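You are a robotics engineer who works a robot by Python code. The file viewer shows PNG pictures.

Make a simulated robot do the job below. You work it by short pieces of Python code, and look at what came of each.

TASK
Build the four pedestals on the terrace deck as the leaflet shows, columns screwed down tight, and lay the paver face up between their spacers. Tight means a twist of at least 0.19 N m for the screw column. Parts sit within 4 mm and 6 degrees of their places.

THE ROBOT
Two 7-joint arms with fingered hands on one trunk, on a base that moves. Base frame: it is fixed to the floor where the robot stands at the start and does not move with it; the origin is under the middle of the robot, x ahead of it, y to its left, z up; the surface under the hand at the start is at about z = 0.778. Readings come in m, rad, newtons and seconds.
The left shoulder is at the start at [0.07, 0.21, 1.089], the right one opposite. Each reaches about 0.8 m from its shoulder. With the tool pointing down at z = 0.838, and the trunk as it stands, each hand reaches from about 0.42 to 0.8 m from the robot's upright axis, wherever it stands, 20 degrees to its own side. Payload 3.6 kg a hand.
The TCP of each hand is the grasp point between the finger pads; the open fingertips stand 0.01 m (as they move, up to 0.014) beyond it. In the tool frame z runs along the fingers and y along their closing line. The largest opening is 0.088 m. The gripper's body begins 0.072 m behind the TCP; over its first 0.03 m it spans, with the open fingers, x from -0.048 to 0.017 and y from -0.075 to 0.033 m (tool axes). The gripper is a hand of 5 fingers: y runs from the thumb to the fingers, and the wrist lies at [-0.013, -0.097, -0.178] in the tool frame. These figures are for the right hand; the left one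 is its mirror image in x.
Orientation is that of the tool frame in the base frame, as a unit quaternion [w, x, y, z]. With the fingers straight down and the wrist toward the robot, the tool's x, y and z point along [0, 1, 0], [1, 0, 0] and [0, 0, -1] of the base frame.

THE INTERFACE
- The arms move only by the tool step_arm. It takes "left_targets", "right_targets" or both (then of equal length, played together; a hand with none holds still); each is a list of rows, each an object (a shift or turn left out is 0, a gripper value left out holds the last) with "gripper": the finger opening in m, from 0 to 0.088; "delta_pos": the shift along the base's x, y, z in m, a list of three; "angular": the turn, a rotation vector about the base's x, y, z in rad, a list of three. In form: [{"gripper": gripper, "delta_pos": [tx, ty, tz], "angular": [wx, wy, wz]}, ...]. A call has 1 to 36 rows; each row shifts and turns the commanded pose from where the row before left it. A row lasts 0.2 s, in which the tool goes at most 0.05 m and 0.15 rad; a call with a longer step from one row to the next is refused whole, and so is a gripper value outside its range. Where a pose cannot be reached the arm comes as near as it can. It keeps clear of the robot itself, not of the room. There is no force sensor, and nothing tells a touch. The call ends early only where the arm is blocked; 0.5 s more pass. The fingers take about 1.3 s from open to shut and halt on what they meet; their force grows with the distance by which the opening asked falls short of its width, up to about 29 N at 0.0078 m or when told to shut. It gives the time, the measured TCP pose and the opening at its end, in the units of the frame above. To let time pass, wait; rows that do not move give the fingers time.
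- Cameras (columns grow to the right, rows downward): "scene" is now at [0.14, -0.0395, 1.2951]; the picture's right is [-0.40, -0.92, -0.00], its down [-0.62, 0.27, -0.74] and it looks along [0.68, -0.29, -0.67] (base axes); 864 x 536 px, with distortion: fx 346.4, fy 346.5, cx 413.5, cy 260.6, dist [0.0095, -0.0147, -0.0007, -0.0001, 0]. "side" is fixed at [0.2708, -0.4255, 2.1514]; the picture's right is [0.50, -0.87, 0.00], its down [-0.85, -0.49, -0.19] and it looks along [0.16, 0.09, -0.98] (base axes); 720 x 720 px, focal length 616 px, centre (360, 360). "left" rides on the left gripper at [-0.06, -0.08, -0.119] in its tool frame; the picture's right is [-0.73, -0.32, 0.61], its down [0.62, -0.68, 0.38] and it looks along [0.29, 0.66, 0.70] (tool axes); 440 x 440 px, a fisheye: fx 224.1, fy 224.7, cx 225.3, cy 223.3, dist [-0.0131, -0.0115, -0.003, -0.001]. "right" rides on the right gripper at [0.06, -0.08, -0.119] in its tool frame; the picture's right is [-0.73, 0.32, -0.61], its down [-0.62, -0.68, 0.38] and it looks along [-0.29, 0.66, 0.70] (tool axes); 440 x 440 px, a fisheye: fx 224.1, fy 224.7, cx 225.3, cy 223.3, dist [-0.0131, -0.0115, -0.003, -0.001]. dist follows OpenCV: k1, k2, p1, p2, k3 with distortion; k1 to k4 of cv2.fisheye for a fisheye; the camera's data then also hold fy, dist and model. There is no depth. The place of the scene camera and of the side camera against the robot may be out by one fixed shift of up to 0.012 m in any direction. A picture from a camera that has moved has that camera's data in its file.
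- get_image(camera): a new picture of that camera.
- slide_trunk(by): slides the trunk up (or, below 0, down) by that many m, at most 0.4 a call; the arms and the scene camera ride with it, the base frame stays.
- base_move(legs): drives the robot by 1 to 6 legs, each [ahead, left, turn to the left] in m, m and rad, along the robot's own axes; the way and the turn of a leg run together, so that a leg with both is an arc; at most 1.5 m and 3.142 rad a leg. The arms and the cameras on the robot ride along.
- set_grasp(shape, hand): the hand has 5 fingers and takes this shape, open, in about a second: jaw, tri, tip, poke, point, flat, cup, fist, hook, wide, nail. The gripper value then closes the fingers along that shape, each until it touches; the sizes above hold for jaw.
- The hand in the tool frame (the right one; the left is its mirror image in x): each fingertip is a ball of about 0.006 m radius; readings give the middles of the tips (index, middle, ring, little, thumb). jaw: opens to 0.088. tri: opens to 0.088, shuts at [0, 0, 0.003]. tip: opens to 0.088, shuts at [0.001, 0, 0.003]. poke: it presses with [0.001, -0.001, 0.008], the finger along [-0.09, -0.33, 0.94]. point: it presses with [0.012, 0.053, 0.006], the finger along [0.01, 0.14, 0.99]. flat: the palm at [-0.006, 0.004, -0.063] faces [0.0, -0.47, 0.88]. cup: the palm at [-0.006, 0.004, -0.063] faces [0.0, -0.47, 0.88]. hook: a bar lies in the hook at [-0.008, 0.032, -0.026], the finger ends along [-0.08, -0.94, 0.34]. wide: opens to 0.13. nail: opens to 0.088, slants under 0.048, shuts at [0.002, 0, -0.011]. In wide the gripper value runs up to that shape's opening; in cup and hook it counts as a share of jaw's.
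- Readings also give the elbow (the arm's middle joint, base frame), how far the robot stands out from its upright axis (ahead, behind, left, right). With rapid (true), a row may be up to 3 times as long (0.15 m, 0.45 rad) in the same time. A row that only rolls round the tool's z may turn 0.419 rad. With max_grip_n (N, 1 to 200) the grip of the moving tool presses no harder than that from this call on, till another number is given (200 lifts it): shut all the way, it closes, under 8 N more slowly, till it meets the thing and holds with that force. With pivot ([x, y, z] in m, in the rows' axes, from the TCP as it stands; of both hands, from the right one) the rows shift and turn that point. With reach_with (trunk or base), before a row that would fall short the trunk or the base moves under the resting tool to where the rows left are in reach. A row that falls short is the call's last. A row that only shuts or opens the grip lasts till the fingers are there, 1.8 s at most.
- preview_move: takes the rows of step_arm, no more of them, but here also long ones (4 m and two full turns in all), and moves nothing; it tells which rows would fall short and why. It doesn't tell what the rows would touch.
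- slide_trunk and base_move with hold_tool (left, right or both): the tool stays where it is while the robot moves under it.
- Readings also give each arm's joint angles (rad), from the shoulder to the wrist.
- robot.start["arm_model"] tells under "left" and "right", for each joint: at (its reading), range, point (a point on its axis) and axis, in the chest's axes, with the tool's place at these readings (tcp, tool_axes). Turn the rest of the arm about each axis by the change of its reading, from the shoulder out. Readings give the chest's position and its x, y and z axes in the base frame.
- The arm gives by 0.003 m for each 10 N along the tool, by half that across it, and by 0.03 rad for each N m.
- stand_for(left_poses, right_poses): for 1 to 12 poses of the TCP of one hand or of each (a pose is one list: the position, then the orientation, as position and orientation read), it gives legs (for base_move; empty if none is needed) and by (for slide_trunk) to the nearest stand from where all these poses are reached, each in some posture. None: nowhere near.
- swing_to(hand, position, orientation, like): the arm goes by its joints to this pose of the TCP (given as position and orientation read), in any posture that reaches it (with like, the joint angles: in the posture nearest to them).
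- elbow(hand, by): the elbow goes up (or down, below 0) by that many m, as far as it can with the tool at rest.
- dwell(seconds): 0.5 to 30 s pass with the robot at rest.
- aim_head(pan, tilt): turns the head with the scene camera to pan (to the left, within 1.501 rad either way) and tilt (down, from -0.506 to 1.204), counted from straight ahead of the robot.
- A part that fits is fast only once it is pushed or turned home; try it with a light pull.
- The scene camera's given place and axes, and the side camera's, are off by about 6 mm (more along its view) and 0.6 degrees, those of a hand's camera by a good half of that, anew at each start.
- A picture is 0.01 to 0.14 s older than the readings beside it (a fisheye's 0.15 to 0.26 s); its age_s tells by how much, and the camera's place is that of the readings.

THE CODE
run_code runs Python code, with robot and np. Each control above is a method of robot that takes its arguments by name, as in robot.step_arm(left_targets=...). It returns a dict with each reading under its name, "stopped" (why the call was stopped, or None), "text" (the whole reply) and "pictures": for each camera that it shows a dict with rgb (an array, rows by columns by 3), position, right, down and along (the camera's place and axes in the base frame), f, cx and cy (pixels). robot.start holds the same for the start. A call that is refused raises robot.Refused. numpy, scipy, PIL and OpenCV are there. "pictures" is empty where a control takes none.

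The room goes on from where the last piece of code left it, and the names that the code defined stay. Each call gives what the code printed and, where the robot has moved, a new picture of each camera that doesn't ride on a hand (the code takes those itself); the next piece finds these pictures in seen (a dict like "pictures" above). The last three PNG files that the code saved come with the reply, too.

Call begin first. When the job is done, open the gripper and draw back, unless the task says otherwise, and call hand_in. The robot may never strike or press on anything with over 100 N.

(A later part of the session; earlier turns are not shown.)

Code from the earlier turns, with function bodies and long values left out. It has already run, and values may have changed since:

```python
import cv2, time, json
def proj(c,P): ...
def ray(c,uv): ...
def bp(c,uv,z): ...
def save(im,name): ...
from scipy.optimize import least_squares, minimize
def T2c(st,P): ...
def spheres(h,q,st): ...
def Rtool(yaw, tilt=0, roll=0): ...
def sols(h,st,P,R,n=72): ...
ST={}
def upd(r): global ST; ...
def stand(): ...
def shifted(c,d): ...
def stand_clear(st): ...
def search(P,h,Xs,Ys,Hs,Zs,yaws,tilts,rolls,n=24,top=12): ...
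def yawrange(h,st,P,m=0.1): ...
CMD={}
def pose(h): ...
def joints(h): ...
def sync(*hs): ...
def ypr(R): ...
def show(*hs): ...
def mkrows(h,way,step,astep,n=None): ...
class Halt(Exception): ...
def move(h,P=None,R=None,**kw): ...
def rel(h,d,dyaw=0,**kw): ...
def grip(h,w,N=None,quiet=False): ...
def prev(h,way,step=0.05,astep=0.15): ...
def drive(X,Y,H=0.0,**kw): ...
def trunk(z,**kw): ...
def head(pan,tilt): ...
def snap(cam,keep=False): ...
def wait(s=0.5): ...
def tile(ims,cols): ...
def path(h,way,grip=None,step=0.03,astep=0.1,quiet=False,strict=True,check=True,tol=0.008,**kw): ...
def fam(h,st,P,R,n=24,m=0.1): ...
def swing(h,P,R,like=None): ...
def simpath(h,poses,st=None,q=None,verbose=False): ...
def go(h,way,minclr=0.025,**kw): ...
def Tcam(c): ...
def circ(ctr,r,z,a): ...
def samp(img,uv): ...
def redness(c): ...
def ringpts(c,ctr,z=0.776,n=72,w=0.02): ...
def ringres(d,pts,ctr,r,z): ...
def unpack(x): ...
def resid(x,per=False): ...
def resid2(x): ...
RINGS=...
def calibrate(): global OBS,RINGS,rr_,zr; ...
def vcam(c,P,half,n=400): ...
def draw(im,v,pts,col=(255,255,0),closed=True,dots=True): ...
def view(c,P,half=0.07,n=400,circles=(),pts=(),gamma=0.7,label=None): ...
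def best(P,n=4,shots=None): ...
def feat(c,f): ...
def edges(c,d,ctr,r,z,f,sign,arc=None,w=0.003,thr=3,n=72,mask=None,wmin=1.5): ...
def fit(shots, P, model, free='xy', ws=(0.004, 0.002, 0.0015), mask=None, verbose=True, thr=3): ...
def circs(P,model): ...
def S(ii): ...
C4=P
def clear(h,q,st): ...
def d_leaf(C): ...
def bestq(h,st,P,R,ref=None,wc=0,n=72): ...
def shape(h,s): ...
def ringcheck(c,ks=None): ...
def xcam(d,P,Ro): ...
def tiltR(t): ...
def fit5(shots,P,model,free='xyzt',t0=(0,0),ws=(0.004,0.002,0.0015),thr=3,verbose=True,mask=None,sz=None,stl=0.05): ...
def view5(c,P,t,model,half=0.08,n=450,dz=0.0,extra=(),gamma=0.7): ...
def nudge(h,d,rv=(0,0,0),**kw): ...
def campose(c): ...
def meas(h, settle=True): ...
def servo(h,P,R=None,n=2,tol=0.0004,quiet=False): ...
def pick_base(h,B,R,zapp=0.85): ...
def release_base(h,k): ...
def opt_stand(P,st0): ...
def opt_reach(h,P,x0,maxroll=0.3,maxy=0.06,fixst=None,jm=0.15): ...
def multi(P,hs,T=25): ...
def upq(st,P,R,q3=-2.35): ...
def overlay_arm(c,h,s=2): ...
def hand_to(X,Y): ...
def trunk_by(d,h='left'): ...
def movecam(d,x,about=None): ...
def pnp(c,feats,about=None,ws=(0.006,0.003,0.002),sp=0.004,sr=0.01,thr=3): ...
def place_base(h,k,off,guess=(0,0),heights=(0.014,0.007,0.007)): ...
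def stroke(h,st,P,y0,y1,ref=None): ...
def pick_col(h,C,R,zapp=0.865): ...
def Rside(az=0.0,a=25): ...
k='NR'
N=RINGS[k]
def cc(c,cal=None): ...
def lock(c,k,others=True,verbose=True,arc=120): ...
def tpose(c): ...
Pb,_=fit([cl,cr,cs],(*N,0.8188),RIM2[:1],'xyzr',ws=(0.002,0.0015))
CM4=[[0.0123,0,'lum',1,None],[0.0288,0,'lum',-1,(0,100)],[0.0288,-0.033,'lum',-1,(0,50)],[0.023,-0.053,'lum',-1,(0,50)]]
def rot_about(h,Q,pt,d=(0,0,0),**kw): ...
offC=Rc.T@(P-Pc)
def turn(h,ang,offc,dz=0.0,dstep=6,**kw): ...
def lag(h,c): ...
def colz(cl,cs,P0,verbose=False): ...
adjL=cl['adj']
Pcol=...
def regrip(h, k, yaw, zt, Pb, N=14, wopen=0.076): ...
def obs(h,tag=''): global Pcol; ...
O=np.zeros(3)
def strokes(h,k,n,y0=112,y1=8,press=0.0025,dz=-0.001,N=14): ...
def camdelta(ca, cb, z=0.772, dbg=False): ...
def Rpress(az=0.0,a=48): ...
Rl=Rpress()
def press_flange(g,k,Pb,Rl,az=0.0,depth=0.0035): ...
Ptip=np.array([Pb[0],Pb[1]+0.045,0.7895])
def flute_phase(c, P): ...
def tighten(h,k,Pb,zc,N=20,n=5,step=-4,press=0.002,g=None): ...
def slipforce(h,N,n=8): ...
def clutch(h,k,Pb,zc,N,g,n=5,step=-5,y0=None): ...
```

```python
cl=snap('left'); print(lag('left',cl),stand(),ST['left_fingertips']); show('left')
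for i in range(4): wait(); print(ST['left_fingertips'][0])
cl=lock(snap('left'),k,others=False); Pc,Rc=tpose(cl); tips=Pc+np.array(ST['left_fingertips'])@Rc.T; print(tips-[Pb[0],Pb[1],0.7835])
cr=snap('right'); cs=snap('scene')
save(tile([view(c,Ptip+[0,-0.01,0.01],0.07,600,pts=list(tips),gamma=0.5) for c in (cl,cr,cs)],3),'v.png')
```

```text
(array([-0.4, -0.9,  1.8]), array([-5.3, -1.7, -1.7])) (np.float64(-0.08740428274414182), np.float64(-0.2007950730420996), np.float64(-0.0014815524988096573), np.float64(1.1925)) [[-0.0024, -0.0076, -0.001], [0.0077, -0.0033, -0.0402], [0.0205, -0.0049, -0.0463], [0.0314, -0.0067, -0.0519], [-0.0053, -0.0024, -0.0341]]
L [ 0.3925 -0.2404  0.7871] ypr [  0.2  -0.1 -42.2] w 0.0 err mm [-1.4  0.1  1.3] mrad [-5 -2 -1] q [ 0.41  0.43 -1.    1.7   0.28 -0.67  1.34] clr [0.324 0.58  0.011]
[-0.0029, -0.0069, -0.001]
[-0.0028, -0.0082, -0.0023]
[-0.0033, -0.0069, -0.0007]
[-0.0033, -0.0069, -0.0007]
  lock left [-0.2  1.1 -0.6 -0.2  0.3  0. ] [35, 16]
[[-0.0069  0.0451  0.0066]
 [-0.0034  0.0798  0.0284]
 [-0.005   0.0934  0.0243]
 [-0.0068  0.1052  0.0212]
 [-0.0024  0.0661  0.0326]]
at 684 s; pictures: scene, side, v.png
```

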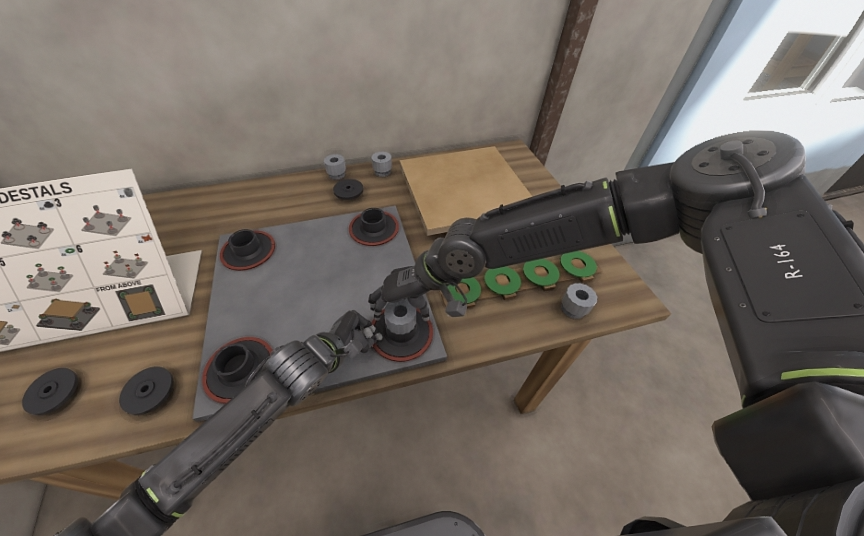

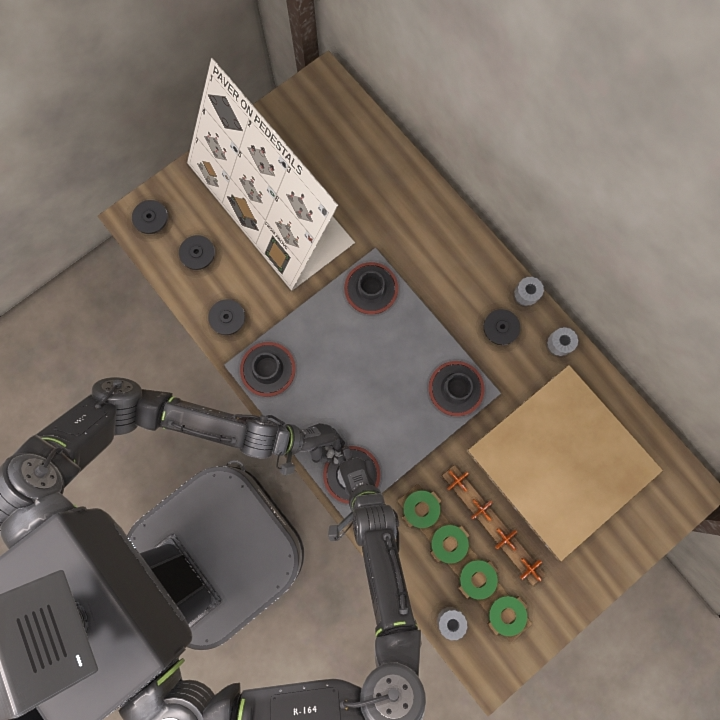

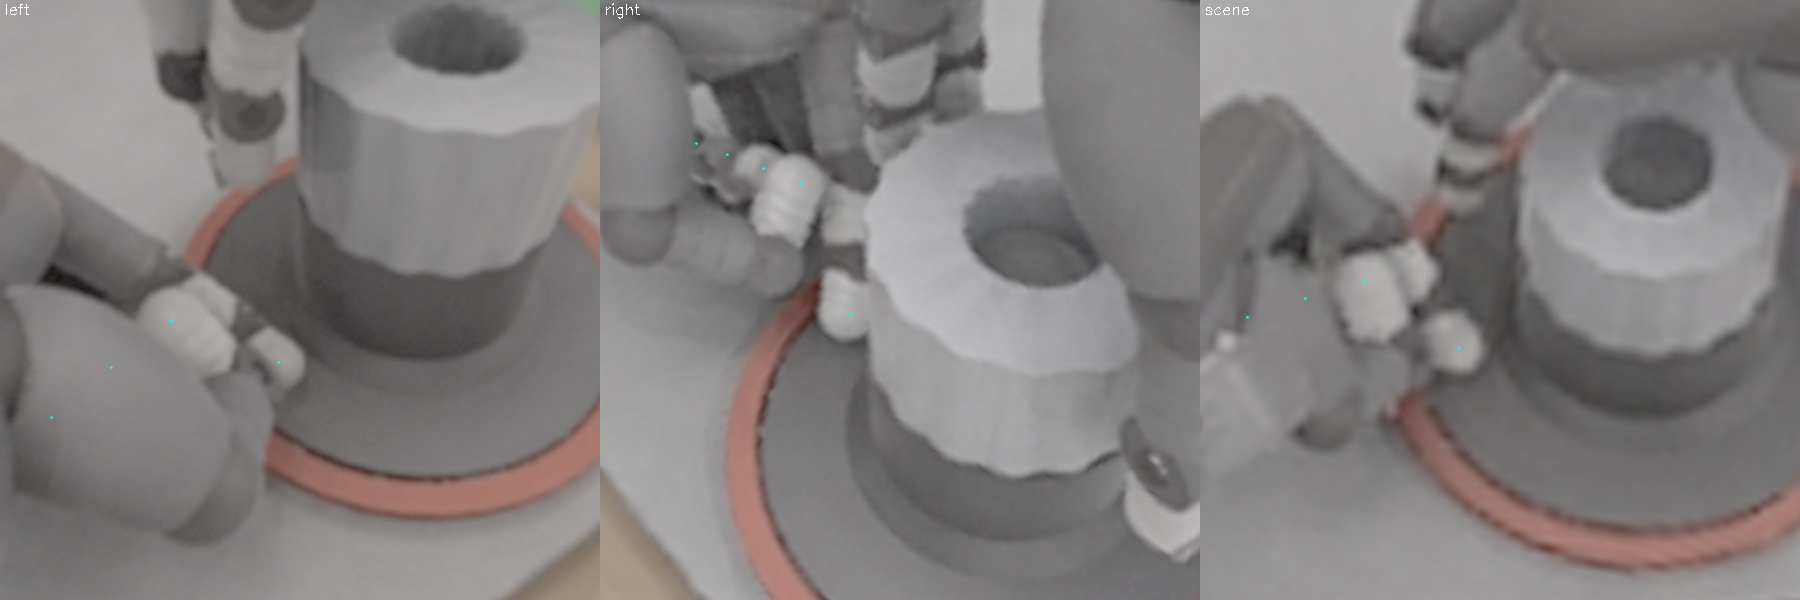

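```python
def camdelta(ca,cb,z=0.772):
    A=cv2.cvtColor(ca['rgb'],cv2.COLOR_RGB2GRAY); B=cv2.cvtColor(cb['rgb'],cv2.COLOR_RGB2GRAY)
    A=cv2.GaussianBlur(A,(0,0),0.8); B=cv2.GaussianBlur(B,(0,0),0.8); d=cc(ca)
    m=np.zeros((440,440),np.uint8); cv2.circle(m,(222,222),215,255,-1)
    poly=np.array([[440,170],[300,160],[215,180],[150,230],[140,300],[170,360],[260,350],[320,360],[340,440],[440,440]])
    if ca['name']=='left': poly[:,0]=450-poly[:,0]
    cv2.fillPoly(m,[poly],0); g='left' if ca['name']=='right' else 'right'
    for x in spheres(g,joints(g),stand()):
        L=np.linalg.norm(x[:3]-d['position']); u=proj(d,x[:3])
        if np.all(np.abs(u-220)<500): cv2.circle(m,(int(u[0]),int(u[1])),int(224*np.arcsin(min(1,(x[3]+0.008)/L))+8),0,-1)
    p=cv2.goodFeaturesToTrack(A,200,0.01,6,mask=m,blockSize=7); q,s,_=cv2.calcOpticalFlowPyrLK(A,B,p,None,winSize=(15,15),maxLevel=2,criteria=(3,50,0.001))
    p=p[s[:,0]==1,0].astype(float); q=q[s[:,0]==1,0].astype(float); X=bp(d,p,z); rr=ray(d,p)
    ok=(rr[:,2]<-0.1)&(X[:,0]>0.31)&(X[:,0]<1.02)&(X[:,1]>-0.84)&(X[:,1]<0.57)
    far=d['position']+rr*np.where(rr[:,2]<-0.05,np.minimum(0.95/np.maximum(-rr[:,2],0.05),1.2),0.8)[:,None]
    X=np.where(ok[:,None],X,far); w=np.where(ok,1,0.3); ab=campose(ca)[0]
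    o=least_squares(lambda x:np.concatenate([((proj(movecam(d,x,ab),X)-q)*w[:,None]).ravel(),x*5]),np.zeros(6),loss='cauchy',f_scale=0.15,x_scale=1e-3)
    sd=np.sqrt(np.diag(np.linalg.inv(o.jac.T@o.jac)))*0.15
    print('  hand moved mm/mrad',np.round(o.x*1000,1),'sd yaw',round(sd[5]*1000,1),'n',int(ok.sum()))
    return o.x
def final_turn(h,k,Pb,zc,g,N=22,n=4,step=-4,press=0.004,y0=None):
    if y0 is not None: turn(h,y0-ypr(CMD[h][1])[0],O)
    c=lock(meas(h),k,others=False,verbose=False); e=np.array([Pb[0],Pb[1],zc-0.011])-tpose(c)[0]
    rel(h,e,quiet=True,check=False); wait(); grip(h,0.0,N,quiet=True); rel(h,(0,0,-press),step=0.002,quiet=True,check=False); wait(); ims=[]; Pc=np.array([Pb[0],Pb[1],zc]); out=[]
    for i in range(n+1):
        if i: turn(h,step,O,dstep=2,tol=0.012); wait()
        ca=snap(h); co=lock(snap(g),k,others=False,verbose=False); out.append(flute_phase(co,Pc)[0])
        print(i,'yaw',round(ypr(CMD[h][1])[0]),'lag',*lag(h,ca),'column turned',round(np.degrees(np.unwrap(np.radians(out)*16)[-1])/16-out[0],1),'holder lag',lag(g,co)[0],ST[g+'_fingertips'][0])
        if i in (0,n): ims.append(view(co,Pc-[0,0,0.035],0.06,500))
    grip(h,0.076,N,quiet=True); wait(); cb=snap(h); x=camdelta(ca,cb); print('released: lag',*lag(h,cb),'twist ~',round(-x[5]/0.03,2),'N m')
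    save(tile(ims,2),'v.png')
rel('left',(0,0,0.008),step=0.004,quiet=True); shape('left','poke'); cl=press_flange('left',k,Pb,Rl,depth=0.004)
final_turn('right',k,Pb,0.8545,'left',y0=90)
```

```text
left poke [[-0.0021, -0.0019, 0.002], [0.0077, -0.0033, -0.0402], [0.0205, -0.0049, -0.0463], [0.0314, -0.0067, -0.0519], [-0.0053, -0.0024, -0.0341]] 0.0
  tip to go [ 1.2 -2.2 -8.9]
  press lag [-0.6 -1.5  3.9] [-9.2 -2.8 -9.7] tip [-0.0012, -0.0034, 0.0017]
0 yaw 90 lag [0.1 0.5 3.8] [ 1.6 -1.2 -0.7] column turned 0.0 holder lag [-1.2  0.2  5.9] [-0.0021, 0.0002, 0.0022]
1 yaw 86 lag [-0.8  1.1  1.4] [ 1.9 -1.3  3.2] column turned -0.0 holder lag [-1.   0.4  6.1] [-0.002, 0.0013, 0.0026]
2 yaw 82 lag [-0.4  0.3  3.5] [-0.2 -1.6 11.7] column turned -2.0 holder lag [-1.   0.1  5.6] [-0.001, -0.0002, 0.0015]
3 yaw 78 lag [ 0.1 -0.   2.1] [ 1.1 -0.8  9.4] column turned -6.1 holder lag [-0.3 -0.1  5.8] [-0.0024, 0.0017, 0.002]
4 yaw 74 lag [-0.8  0.   1.7] [-1.9  0.3 12.6] column turned -8.3 holder lag [-1.8  0.6  3.1] [-0.0028, -0.0065, -0.0014]
  hand moved mm/mrad [ 0.1 -1.1 -1.6 -1.8  2.  -9.8] sd yaw 0.3 n 45
released: lag [-1.  -0.5  1.6] [-3.9  2.6  1.4] twist ~ 0.33 N m
at 704 s; pictures: scene, side, v.png
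```

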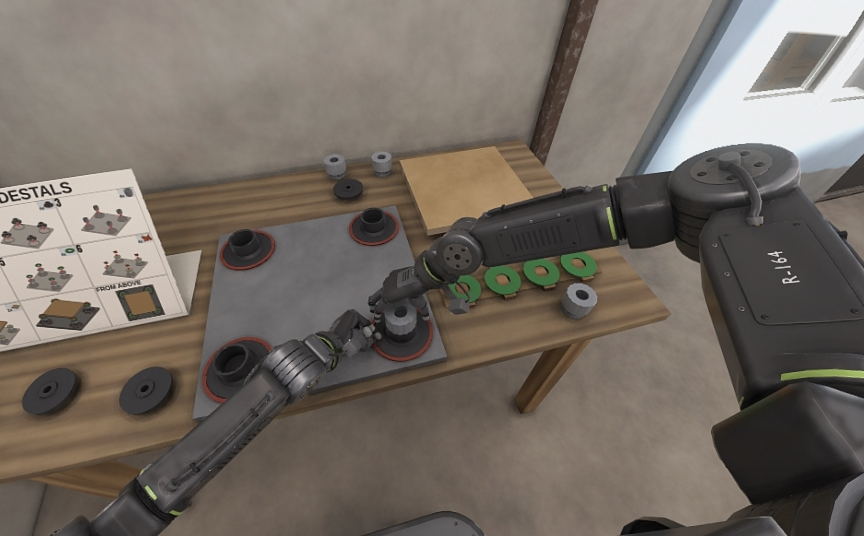

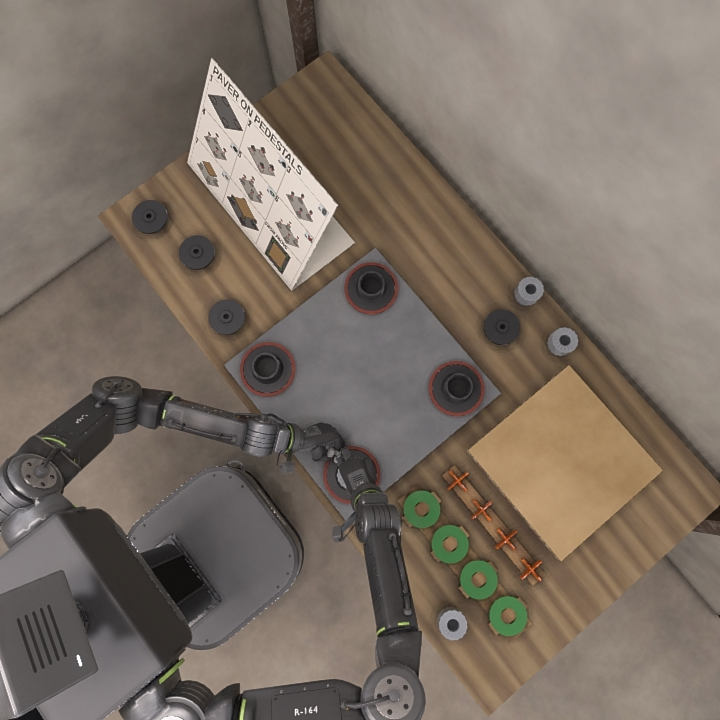

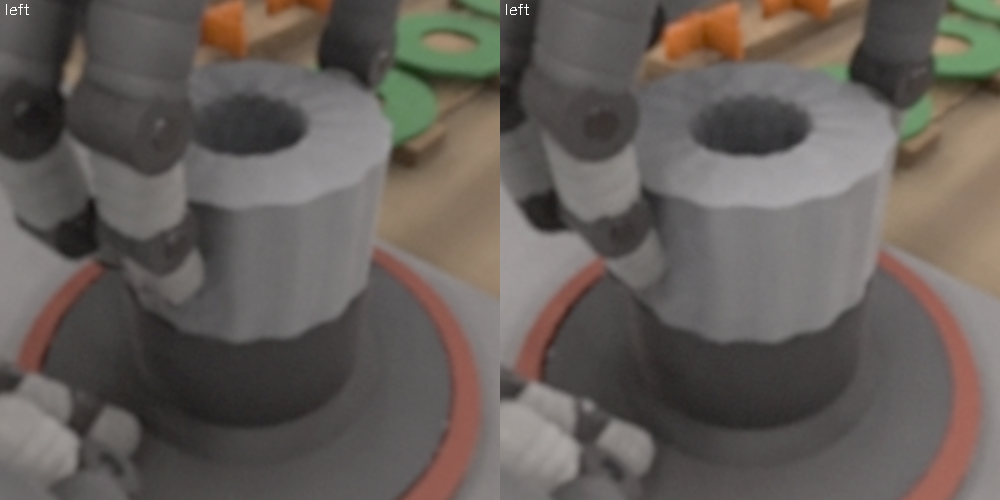

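```python
rel('left',(0,0.004,0.012),step=0.004,quiet=True); go('left',[((N[0],N[1]+0.14,0.9),Rpress()),((0.38,-0.02,0.98),Rtool(-0.3,0,-0.4))])
h='right'; rel(h,(0,0,0.06),step=0.015); c=lock(meas(h),k); cs=lock(snap('scene'),k); cd=lock(snap('side'),k)
P,t=fit5([c,cs],(*Pb[:2],0.8545),CM4[:3]); COLTOP={'NR':P}
drive(-0.09,-0.32,0); R=Rtool(np.radians(80)); go(h,[((0.38,-0.55,0.92),R)])
grip(h,0.08,14,quiet=True); c=pick_col(h,C4,R)
```

```text
L [ 0.3794 -0.0213  0.9798] ypr [-17.7  -0.2 -23.2] w 0.0 err mm [-0.6 -1.3 -0.2] mrad [-6 -1 -9] q [ 0.8   1.18 -0.88  2.13  1.27 -0.93  0.68] clr [0.243 0.58  0.219]
R [ 0.3937 -0.288   0.8993] ypr [74.1  0.1 -0.1] w 0.076 err mm [ 1.3 -0.   0. ] mrad [-6  2  2] q [ 1.63  0.74 -2.06  1.81  1.79 -0.5  -0.44] clr [0.407 0.595 0.15 ]
  lock right [ 1.2  0.6 -0.2 -0.8 -2.4  0.9] [44, 24, 31, 36]
  lock scene [ 0.  -0.   0.3  0.1 -0.2 -0.1] [48, 24, 36, 36, 36]
  lock side [ 0.1  0.   0.1  0.  -0.  -0. ] [34, 13, 36, 36, 36]
  P [ 0.3926 -0.2869  0.8544] tilt deg [0.3 0. ] n 255 inl 224 med 0.19
stand [-0.0909 -0.3193 -0.0016  1.2045] odo [-0.2001, -0.2626, -0.377]
R [ 0.3789 -0.5502  0.9201] ypr [80.1  0.   0. ] w 0.076 err mm [-1.1 -0.2  0.1] mrad [0 0 2] q [ 1.6   1.11 -1.94  1.76  2.11 -0.82 -1.06] clr [0.657 0.604 0.17 ]
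  P [ 0.3649 -0.6543  0.814 ] n 135 inl 87 med px 0.43 
  seen - map [0.2 1.2 0. ]
  P [ 0.3634 -0.6557  0.814 ] n 114 inl 61 med px 0.57 
R [ 0.363  -0.6576  0.8009] ypr [80.1  0.1  0.3] w 0.0792 err mm [-0.4 -1.9 -0.1] mrad [-1  6  2] q [ 1.27  1.13 -1.9   1.4   2.35 -0.82 -1.63] clr [0.747 0.619 0.051]
  P [ 0.362 -0.656  0.814] n 50 inl 38 med px 0.31 
  column - tcp [-0.2  0.3 14.3]
R [ 0.3631 -0.6576  0.8006] ypr [80.   0.   0.1] w 0.0507 err mm [ 0.3 -1.2  0.3] mrad [1 1 0] q [ 1.27  1.13 -1.9   1.4   2.35 -0.82 -1.63] clr [0.748 0.619 0.05 ]
[[0.0076, 0.0305, 0.003], [-0.0074, 0.0314, 0.003], [-0.0208, -0.006, -0.0539], [-0.031, -0.0066, -0.0586], [-0.0001, -0.0329, 0.0026]]
R [ 0.3642 -0.6567  0.8659] ypr [80.2 -0.4 -0. ] w 0.0507 err mm [ 1.5 -0.3 -0.4] mrad [ 8 -3  5] q [ 1.44  1.24 -1.91  1.54  2.28 -0.91 -1.48] clr [0.756 0.62  0.116]
at 724 s; pictures: scene, side, v.png
```

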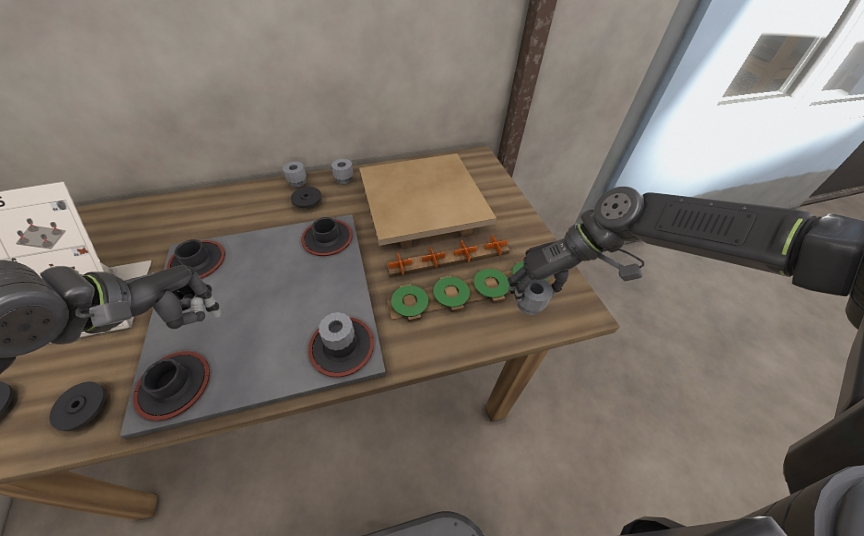

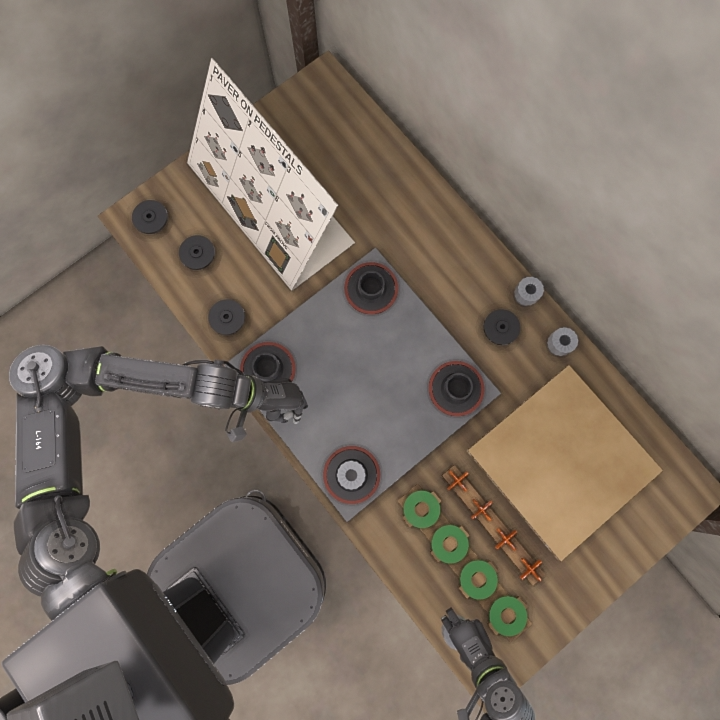

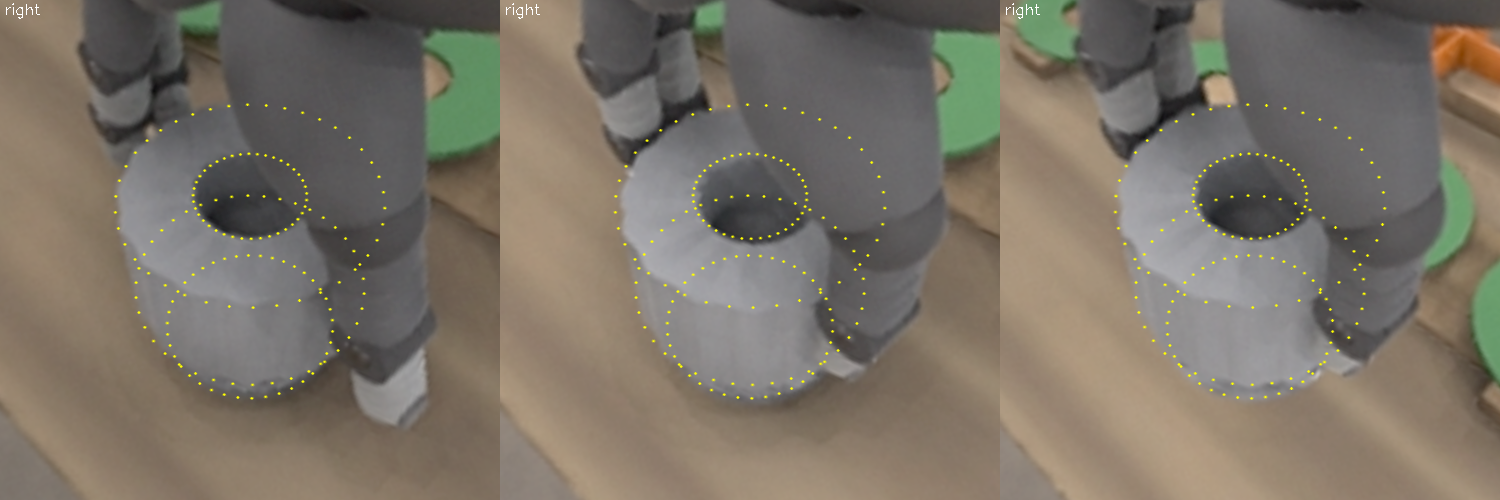

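```python
def hover_col(k,R,az=0.0):
    global Pb,offC,adjL,Pcol
    h='right'; N=RINGS[k]
    go(h,[((N[0],N[1],0.885),R)],quiet=True)
    cl=lock(meas('left'),k); cr=lock(meas(h),k); cs=lock(snap('scene'),k)
    Pb,_=fit([cl,cr,cs],(*N,0.8195),[[0.0249,0,'lum',1,(0,100)]],'xy',ws=(0.002,0.0015))
    Pc,Rc=tpose(cr); P,t=fit5([cl,cr,cs],Pc+Rc@np.array([0,0,-0.0125]),CM4,ws=(0.003,0.0015,0.001)); offC=Rc.T@(P-Pc); print(offC)
    ims=[view5(c,P,t,CM4,n=450,half=0.06,dz=-0.04,extra=[(*Pb,0.0249)]) for c in (cl,cr,cs)]
    bot=P+tiltR(t)@[0,0,-0.053]; shift=CMD[h][0]-Pc
    rot_about(h,tiltR(t).T,bot+shift,(Pb[0]-bot[0],Pb[1]-bot[1],0.8235-bot[2]),step=0.006,quiet=True)
    cr=lock(meas(h),k); cl=lock(snap('left'),k); cs=lock(snap('scene'),k); Pc,Rc=tpose(cr)
    P,t=fit5([cl,cr,cs],Pc+Rc@offC,CM4,ws=(0.002,0.0015,0.001)); bot=P+tiltR(t)@[0,0,-0.053]; print('bottom - bore',np.round((bot-Pb)*1000,1)); offC=Rc.T@(P-Pc)
    ims+=[view5(c,P,t,CM4,n=450,half=0.06,dz=-0.04,extra=[(*Pb,0.0249)]) for c in (cl,cr,cs)]
    save(tile(ims,3),'v.png'); adjL=cl['adj']; Pcol=np.array([Pb[0],Pb[1],0.870]); return bot
def insert_col(bot):
    h='right'; rel(h,(Pb[0]-bot[0],Pb[1]-bot[1],0.8205-bot[2]),step=0.003,quiet=True); rel(h,(0,0,-0.0035-0.003),step=0.0015,quiet=True); return obs(h,'inserted')
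go(h,[((0.39,-0.6,0.95),R),((0.39,-0.42,0.95),Rtool(np.radians(95)))]); drive(-0.088,0.105,0); show()
k='NL'; N=RINGS[k]; go('left',[((N[0],N[1]+0.14,0.9),Rside(0)),((N[0],N[1]+0.12,0.85),Rside(0))])
bot=hover_col(k,Rtool(np.radians(100)))
```

```text
R [ 0.3891 -0.4187  0.9513] ypr [94.9 -0.  -0.2] w 0.0503 err mm [-0.9  1.3  1.3] mrad [ 1 -4 -2] q [ 1.64  0.76 -1.89  1.71  2.13 -0.86 -0.99] clr [0.537 0.569 0.201]
stand [-0.0875  0.1047 -0.0073  1.203 ] odo [-0.0527, 0.1298, -0.376]
L [0.38   0.282  0.9799] ypr [-18.1  -0.1 -23.3] w 0.0 err mm [0. 0. 0.] mrad [0 0 0] q [ 0.79  1.18 -0.88  2.12  1.27 -0.92  0.68] clr [0.202 0.276 0.221]
R [0.3908 0.0007 0.9507] ypr [94.4  0.2 -0. ] w 0.0503 err mm [0. 0. 0.] mrad [0 0 0] q [ 1.64  0.76 -1.89  1.71  2.13 -0.85 -1.  ] clr [0.228 0.568 0.201]
L [0.3929 0.1345 0.849 ] ypr [  0.1   0.3 -65. ] w 0.0 err mm [-0.5 -4.2 -1. ] mrad [1 5 1] q [ 0.36  0.73 -0.94  1.76  1.01 -0.2   1.  ] clr [0.12  0.369 0.05 ]
  lock left [-1.1  0.9 -0.1 -3.2 -4.6 -1. ] [48, 24, 36, 27, 21]
  lock right [ 1.5  0.3  1.1 -0.3 -3.2  0.8] [48, 24, 36]
  lock scene [ 0.1 -0.1  0.2 -0.1 -0.1  0.1] [48, 24, 36, 36]
  P [0.3938 0.0183 0.8195] n 109 inl 98 med px 0.16 
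  P [0.3933 0.0173 0.8997] tilt deg [-0.4  0.6] n 308 inl 247 med 0.26
[-0.0007 -0.0011 -0.0134]
  lock right [ 0.8  0.3 -0.2 -0.8 -3.4  1. ] [47, 24, 36]
  lock left [-1.2  0.9  0.1 -3.6 -4.4 -1. ] [48, 24, 36, 31, 26]
  lock scene [ 0.1 -0.2  0.2 -0.1 -0.1  0.1] [48, 24, 36, 36]
  P [0.3949 0.0181 0.8763] tilt deg [0.5 0.5] n 347 inl 268 med 0.22
bottom - bore [0.6 0.2 3.8]
at 737 s; pictures: scene, side, v.png
```

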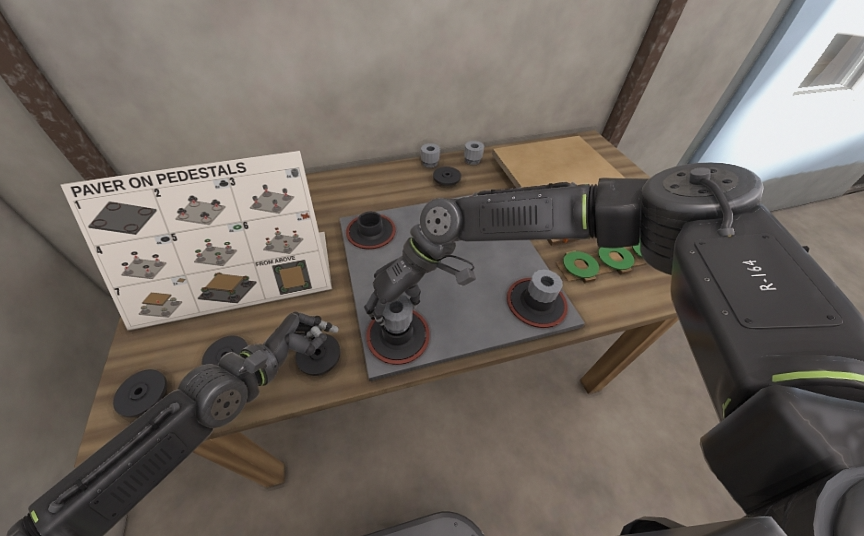

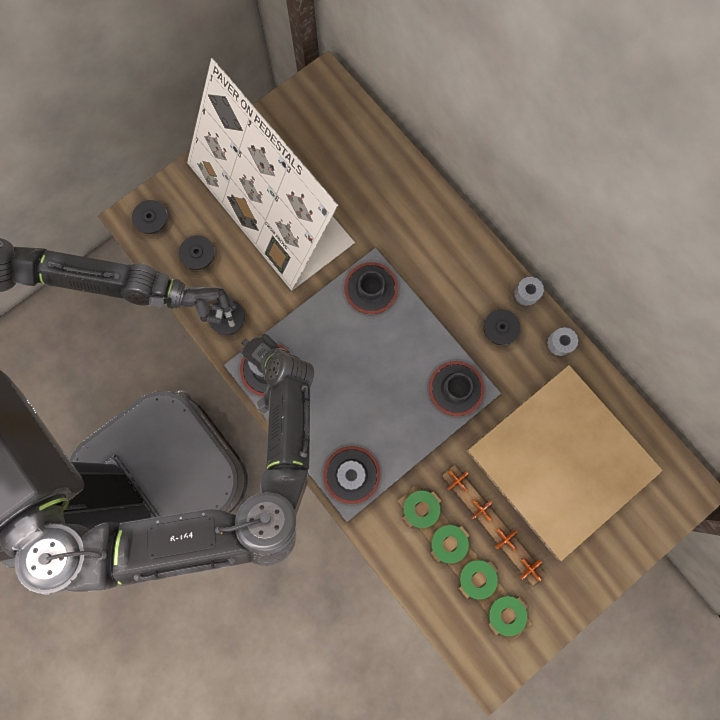

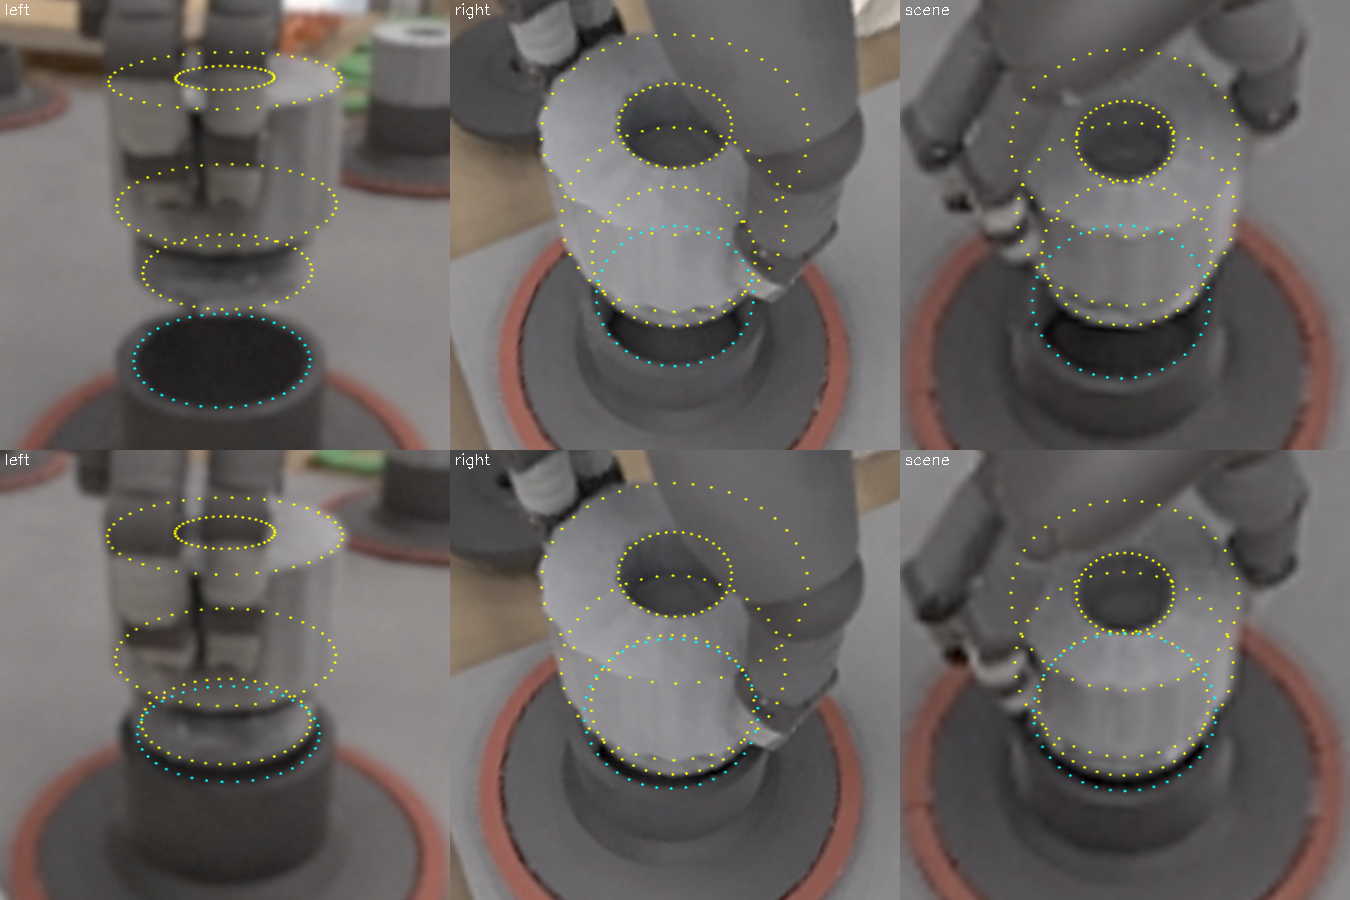

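```python
ims=[insert_col(bot)]; turn(h,8-ypr(CMD[h][1])[0],offC,-0.001); ims.append(obs(h))
ims+=strokes(h,k,4,press=0.003); save(tile(ims,3),'v.png')
```

```text
inserted yaw 100 lag [-0.3  0.7  2.6] [-3.8 -2.7 -1.2] col [0.3947 0.0186 0.8692] 0.0502
 yaw 8 lag [0.8 1.1 1.7] [2.2 3.4 5.5] col [0.3913 0.0202 0.871 ] 0.0496
 yaw 8 lag [-0.7 -0.7  0.9] [-0.8  2.8  0.8] col [0.3914 0.0179 0.8693] 0.0501
 yaw 8 lag [ 2.2 -0.9  1.3] [-0.2  4.1 -1.8] col [0.3916 0.0175 0.868 ] 0.0503
 yaw 8 lag [ 0.3 -0.7  2.7] [-0.5  3.1  0.6] col [0.3915 0.0185 0.867 ] 0.0498
 yaw 8 lag [ 0.2 -0.3  0.9] [ 2.9  1.5 -1.9] col [0.3914 0.0176 0.8656] 0.0492
at 802 s; pictures: scene, side, v.png
```

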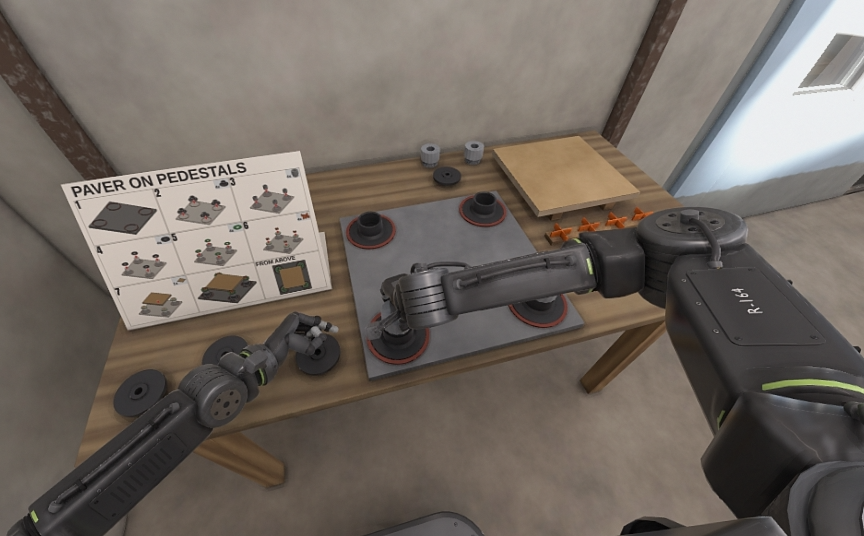

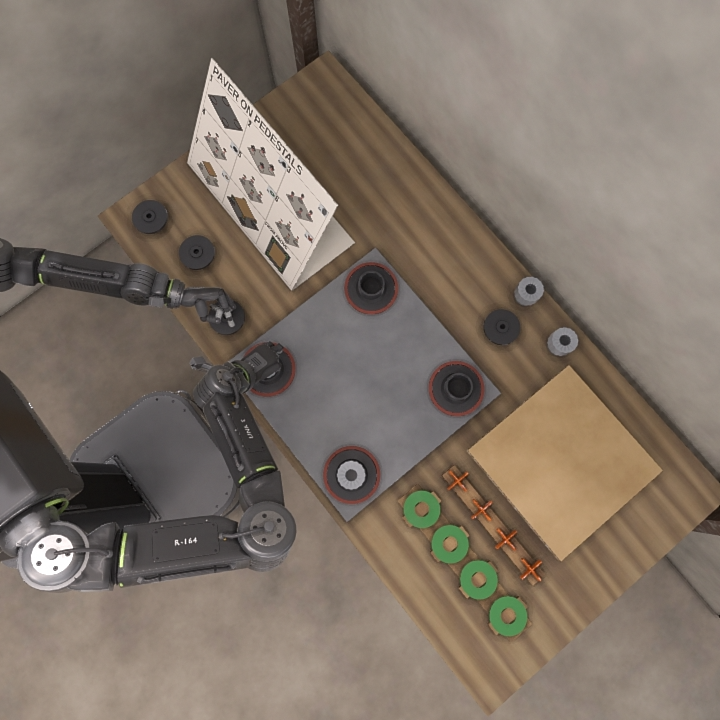

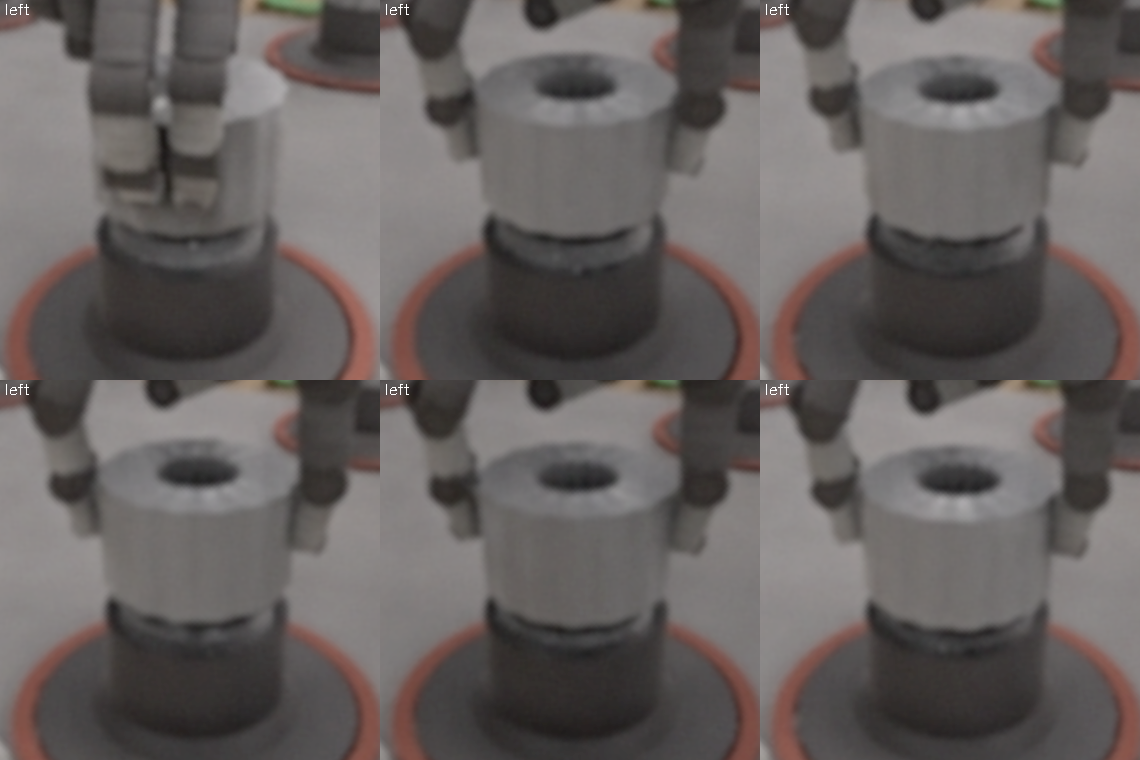

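```python
def obs(h,tag=''):
    global Pcol,adjL
    wait(); cr=snap(h); cl=lock(snap('left'),k,others=False,verbose=False); cs=lock(snap('scene'),k,verbose=False); Pcol=colz(cl,cs,Pcol)
    print(tag,'yaw',round(ypr(CMD[h][1])[0]),'lag',*lag(h,cr),'col',np.round(Pcol,4),ST[h+'_grip_width'])
    return view5(cl,np.array([*Pb[:2],0.875]),(0,0),[],n=380,half=0.06,dz=-0.04)
def run_down(nmax=12,**kw):
    global Pcol
    ims=[]; zs=[Pcol[2]]
    for s in range(nmax):
        Pcol[2]=max(Pcol[2]-0.0005,0.8545); ims+=strokes(h,k,1,press=0.003,**kw); zs.append(Pcol[2])
        if zs[-1]<0.8556 and zs[-2]<0.8556: break
        if len(zs)>3 and zs[-4]-zs[-1]<0.0012: print('stalled early'); break
    save(tile(ims,4),'v.png')
run_down()
```

```text
yaw 8 lag [-0.3 -0.4 -0.7] [4.4 4.  2.4] col [0.3933 0.0182 0.8629] 0.0478
 yaw 8 lag [1.  0.1 1.4] [ 3.6  5.  -2.4] col [0.3938 0.0198 0.8622] 0.0495
 yaw 8 lag [0.8 0.1 0.6] [ 4.5 -2.5  2.3] col [0.3945 0.0181 0.8608] 0.0484
 yaw 8 lag [ 0.4 -0.4  1.4] [-0.9  2.3 -1.7] col [0.3943 0.0184 0.8597] 0.0506
 yaw 8 lag [0.4 0.3 0.5] [1.2 0.6 4.2] col [0.3943 0.0188 0.8586] 0.049
 yaw 8 lag [1.5 0.3 0.1] [ 6.   4.1 -3.9] col [0.3942 0.0188 0.8575] 0.0486
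 yaw 8 lag [-0.3 -1.4  2.5] [2.9 2.2 0.9] col [0.3934 0.0178 0.8562] 0.0501
 yaw 8 lag [ 0.3 -0.6  2. ] [ 2.1  5.3 -1.6] col [0.3936 0.0179 0.855 ] 0.05
 yaw 8 lag [-0.2  0.2  0.8] [-3.1 -4.7  1.8] col [0.394  0.0186 0.8542] 0.0493
at 932 s; pictures: scene, side, v.png
```

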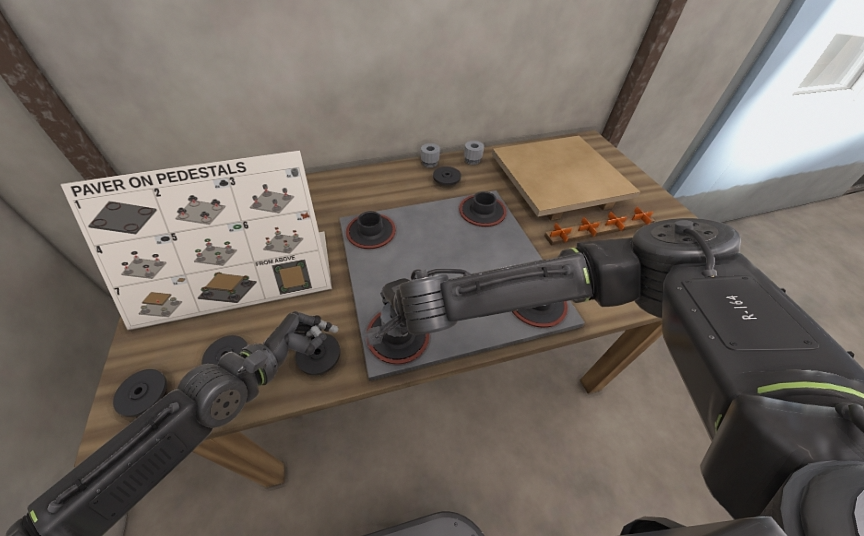

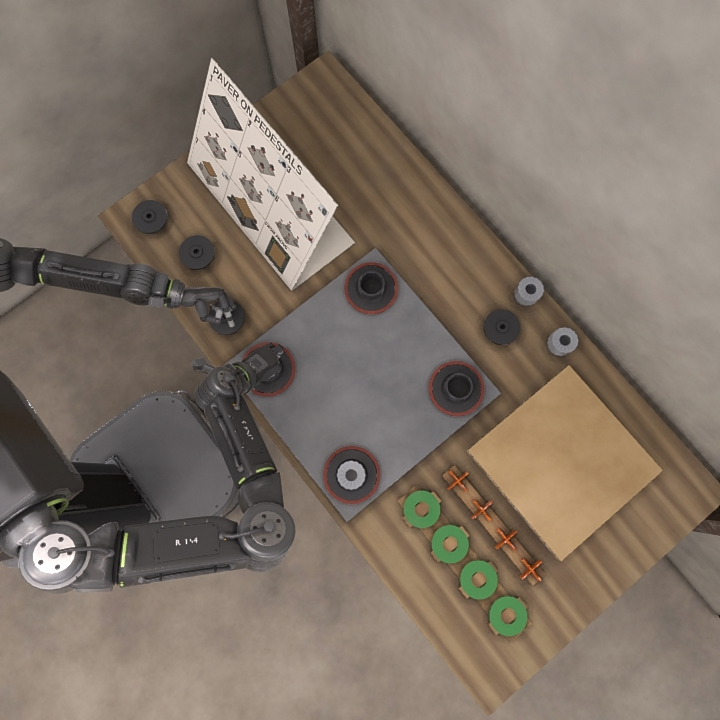

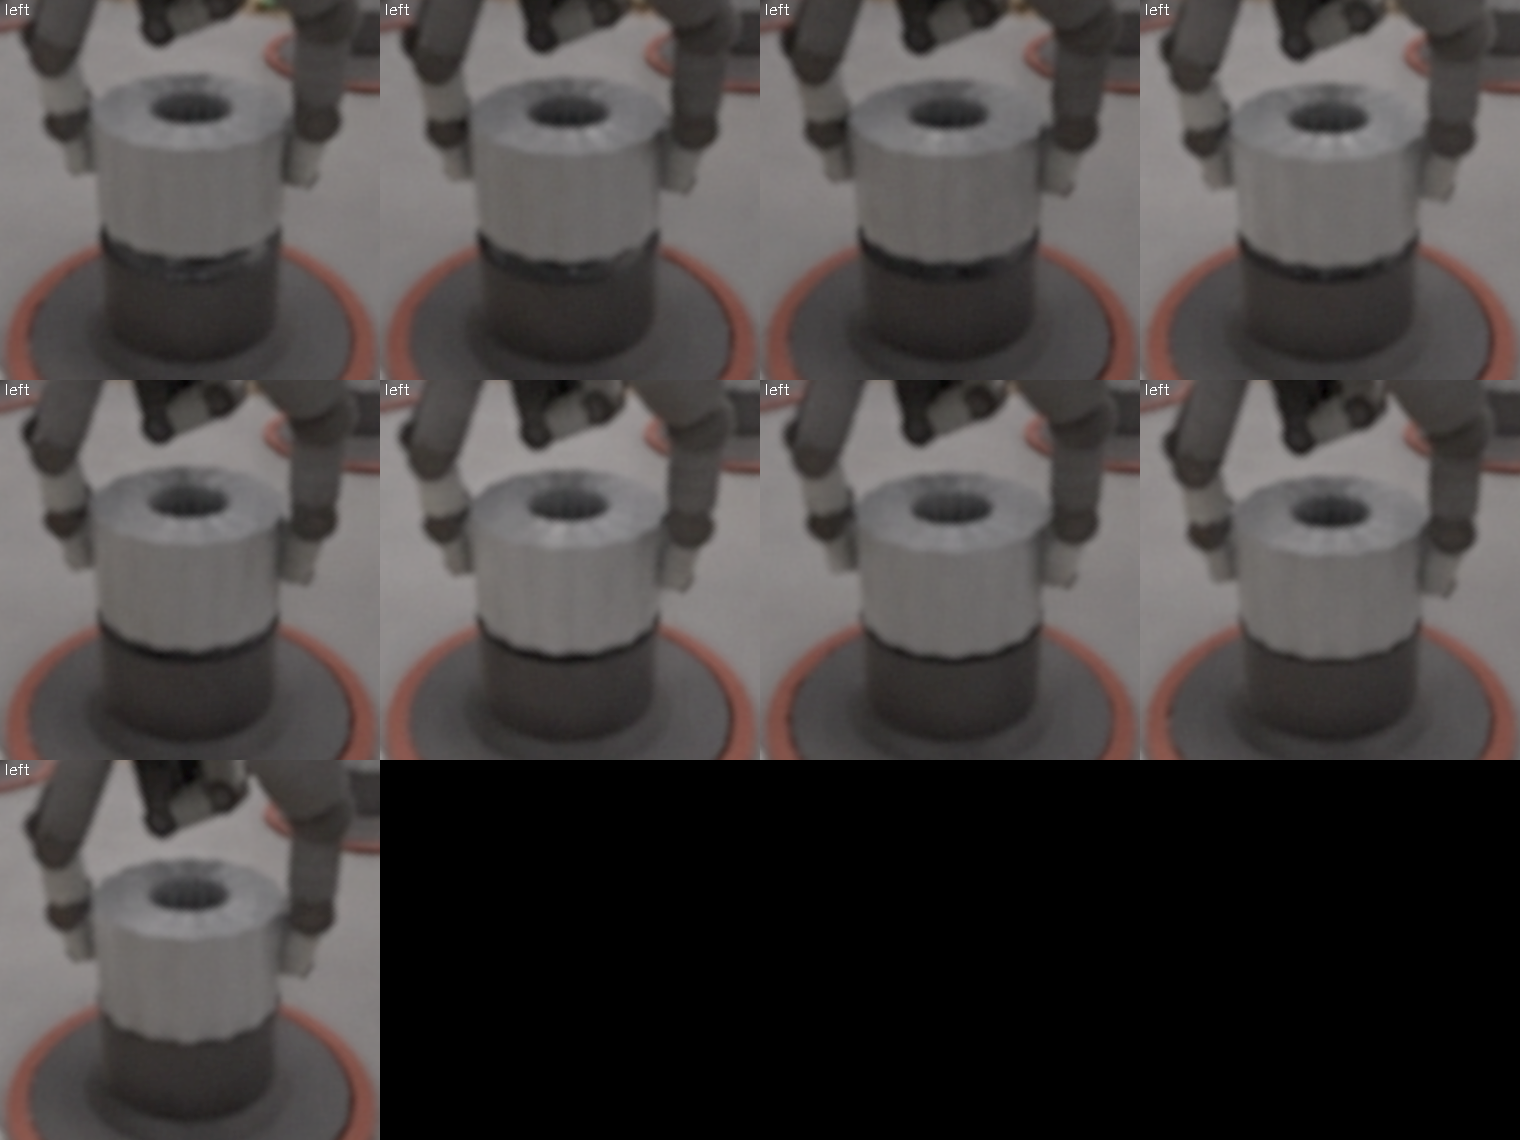

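```python
strokes(h,k,1,press=0.003,dz=0); Pb[:2]=Pcol[:2]
rel(h,(0,0,0.002),quiet=True,check=False); grip(h,0.076,14,quiet=True); turn(h,92-ypr(CMD[h][1])[0],O)
Rl=Rpress(); tipL=np.array(ST['left_fingertips'][0]); Ptip=np.array([Pb[0],Pb[1]+0.045,0.7895])
go('left',[(Ptip+[0,0.05,0.06]-Rl@tipL,Rl),(Ptip+[0,0.02,0.025]-Rl@tipL,Rl)])
cl=press_flange('left',k,Pb,Rl,depth=0.004)
final_turn('right',k,Pb,0.8545,'left',n=5)
```

```text
yaw 8 lag [ 0.  -0.2  0.6] [ 0.6 -0.7  6. ] col [0.3944 0.018  0.854 ] 0.0505
L [0.3915 0.0873 0.8158] ypr [  0.1  -0.4 -41.9] w 0.0 err mm [-1.   0.8  0.6] mrad [ 2 -7  1] q [ 0.3   0.45 -0.81  1.8   0.38 -0.74  1.15] clr [0.114 0.441 0.041]
  tip to go [ 0.8 -2.8 -9.2]
  press lag [-0.3  0.3  5.1] [-1.9 -2.5 -0.3] tip [-0.0017, -0.0014, 0.0014]
0 yaw 92 lag [-1. -1.  3.] [ 0.5 -2.7 -0.7] column turned 0.0 holder lag [-0.8 -0.7  6. ] [-0.0016, 0.0013, 0.0034]
1 yaw 88 lag [-1.9  0.6  3. ] [ 7.4 -4.9 10.9] column turned -0.4 holder lag [-0.6 -0.6  6.1] [-0.0016, 0.0013, 0.0034]
2 yaw 84 lag [-0.2  0.7  3.6] [ 6.  -2.9 19.4] column turned -3.6 holder lag [-0.3 -0.7  6. ] [-0.0016, 0.0013, 0.0034]
3 yaw 80 lag [-1.1  0.7  3.6] [ 6.5  1.  14. ] column turned -8.2 holder lag [-1.6 -0.6  4.6] [-0.0016, 0.0013, 0.0034]
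4 yaw 76 lag [-1.7  0.3  2.7] [ 8.4 -1.4 19.6] column turned -9.5 holder lag [-1.3 -0.4  4. ] [-0.0019, 0.0006, 0.0019]
5 yaw 72 lag [-1.5  0.7  2.9] [ 5.  -1.5 21.6] column turned -14.3 holder lag [-1.2 -0.2  4.1] [-0.0026, 0.0004, 0.0017]
  hand moved mm/mrad [  1.3  -1.3  -2.2  -4.8   3.9 -15.5] sd yaw 0.9 n 12
released: lag [ 0.2 -0.  -0.1] [4.2 1.  8.2] twist ~ 0.52 N m
at 974 s; pictures: scene, side, v.png
```

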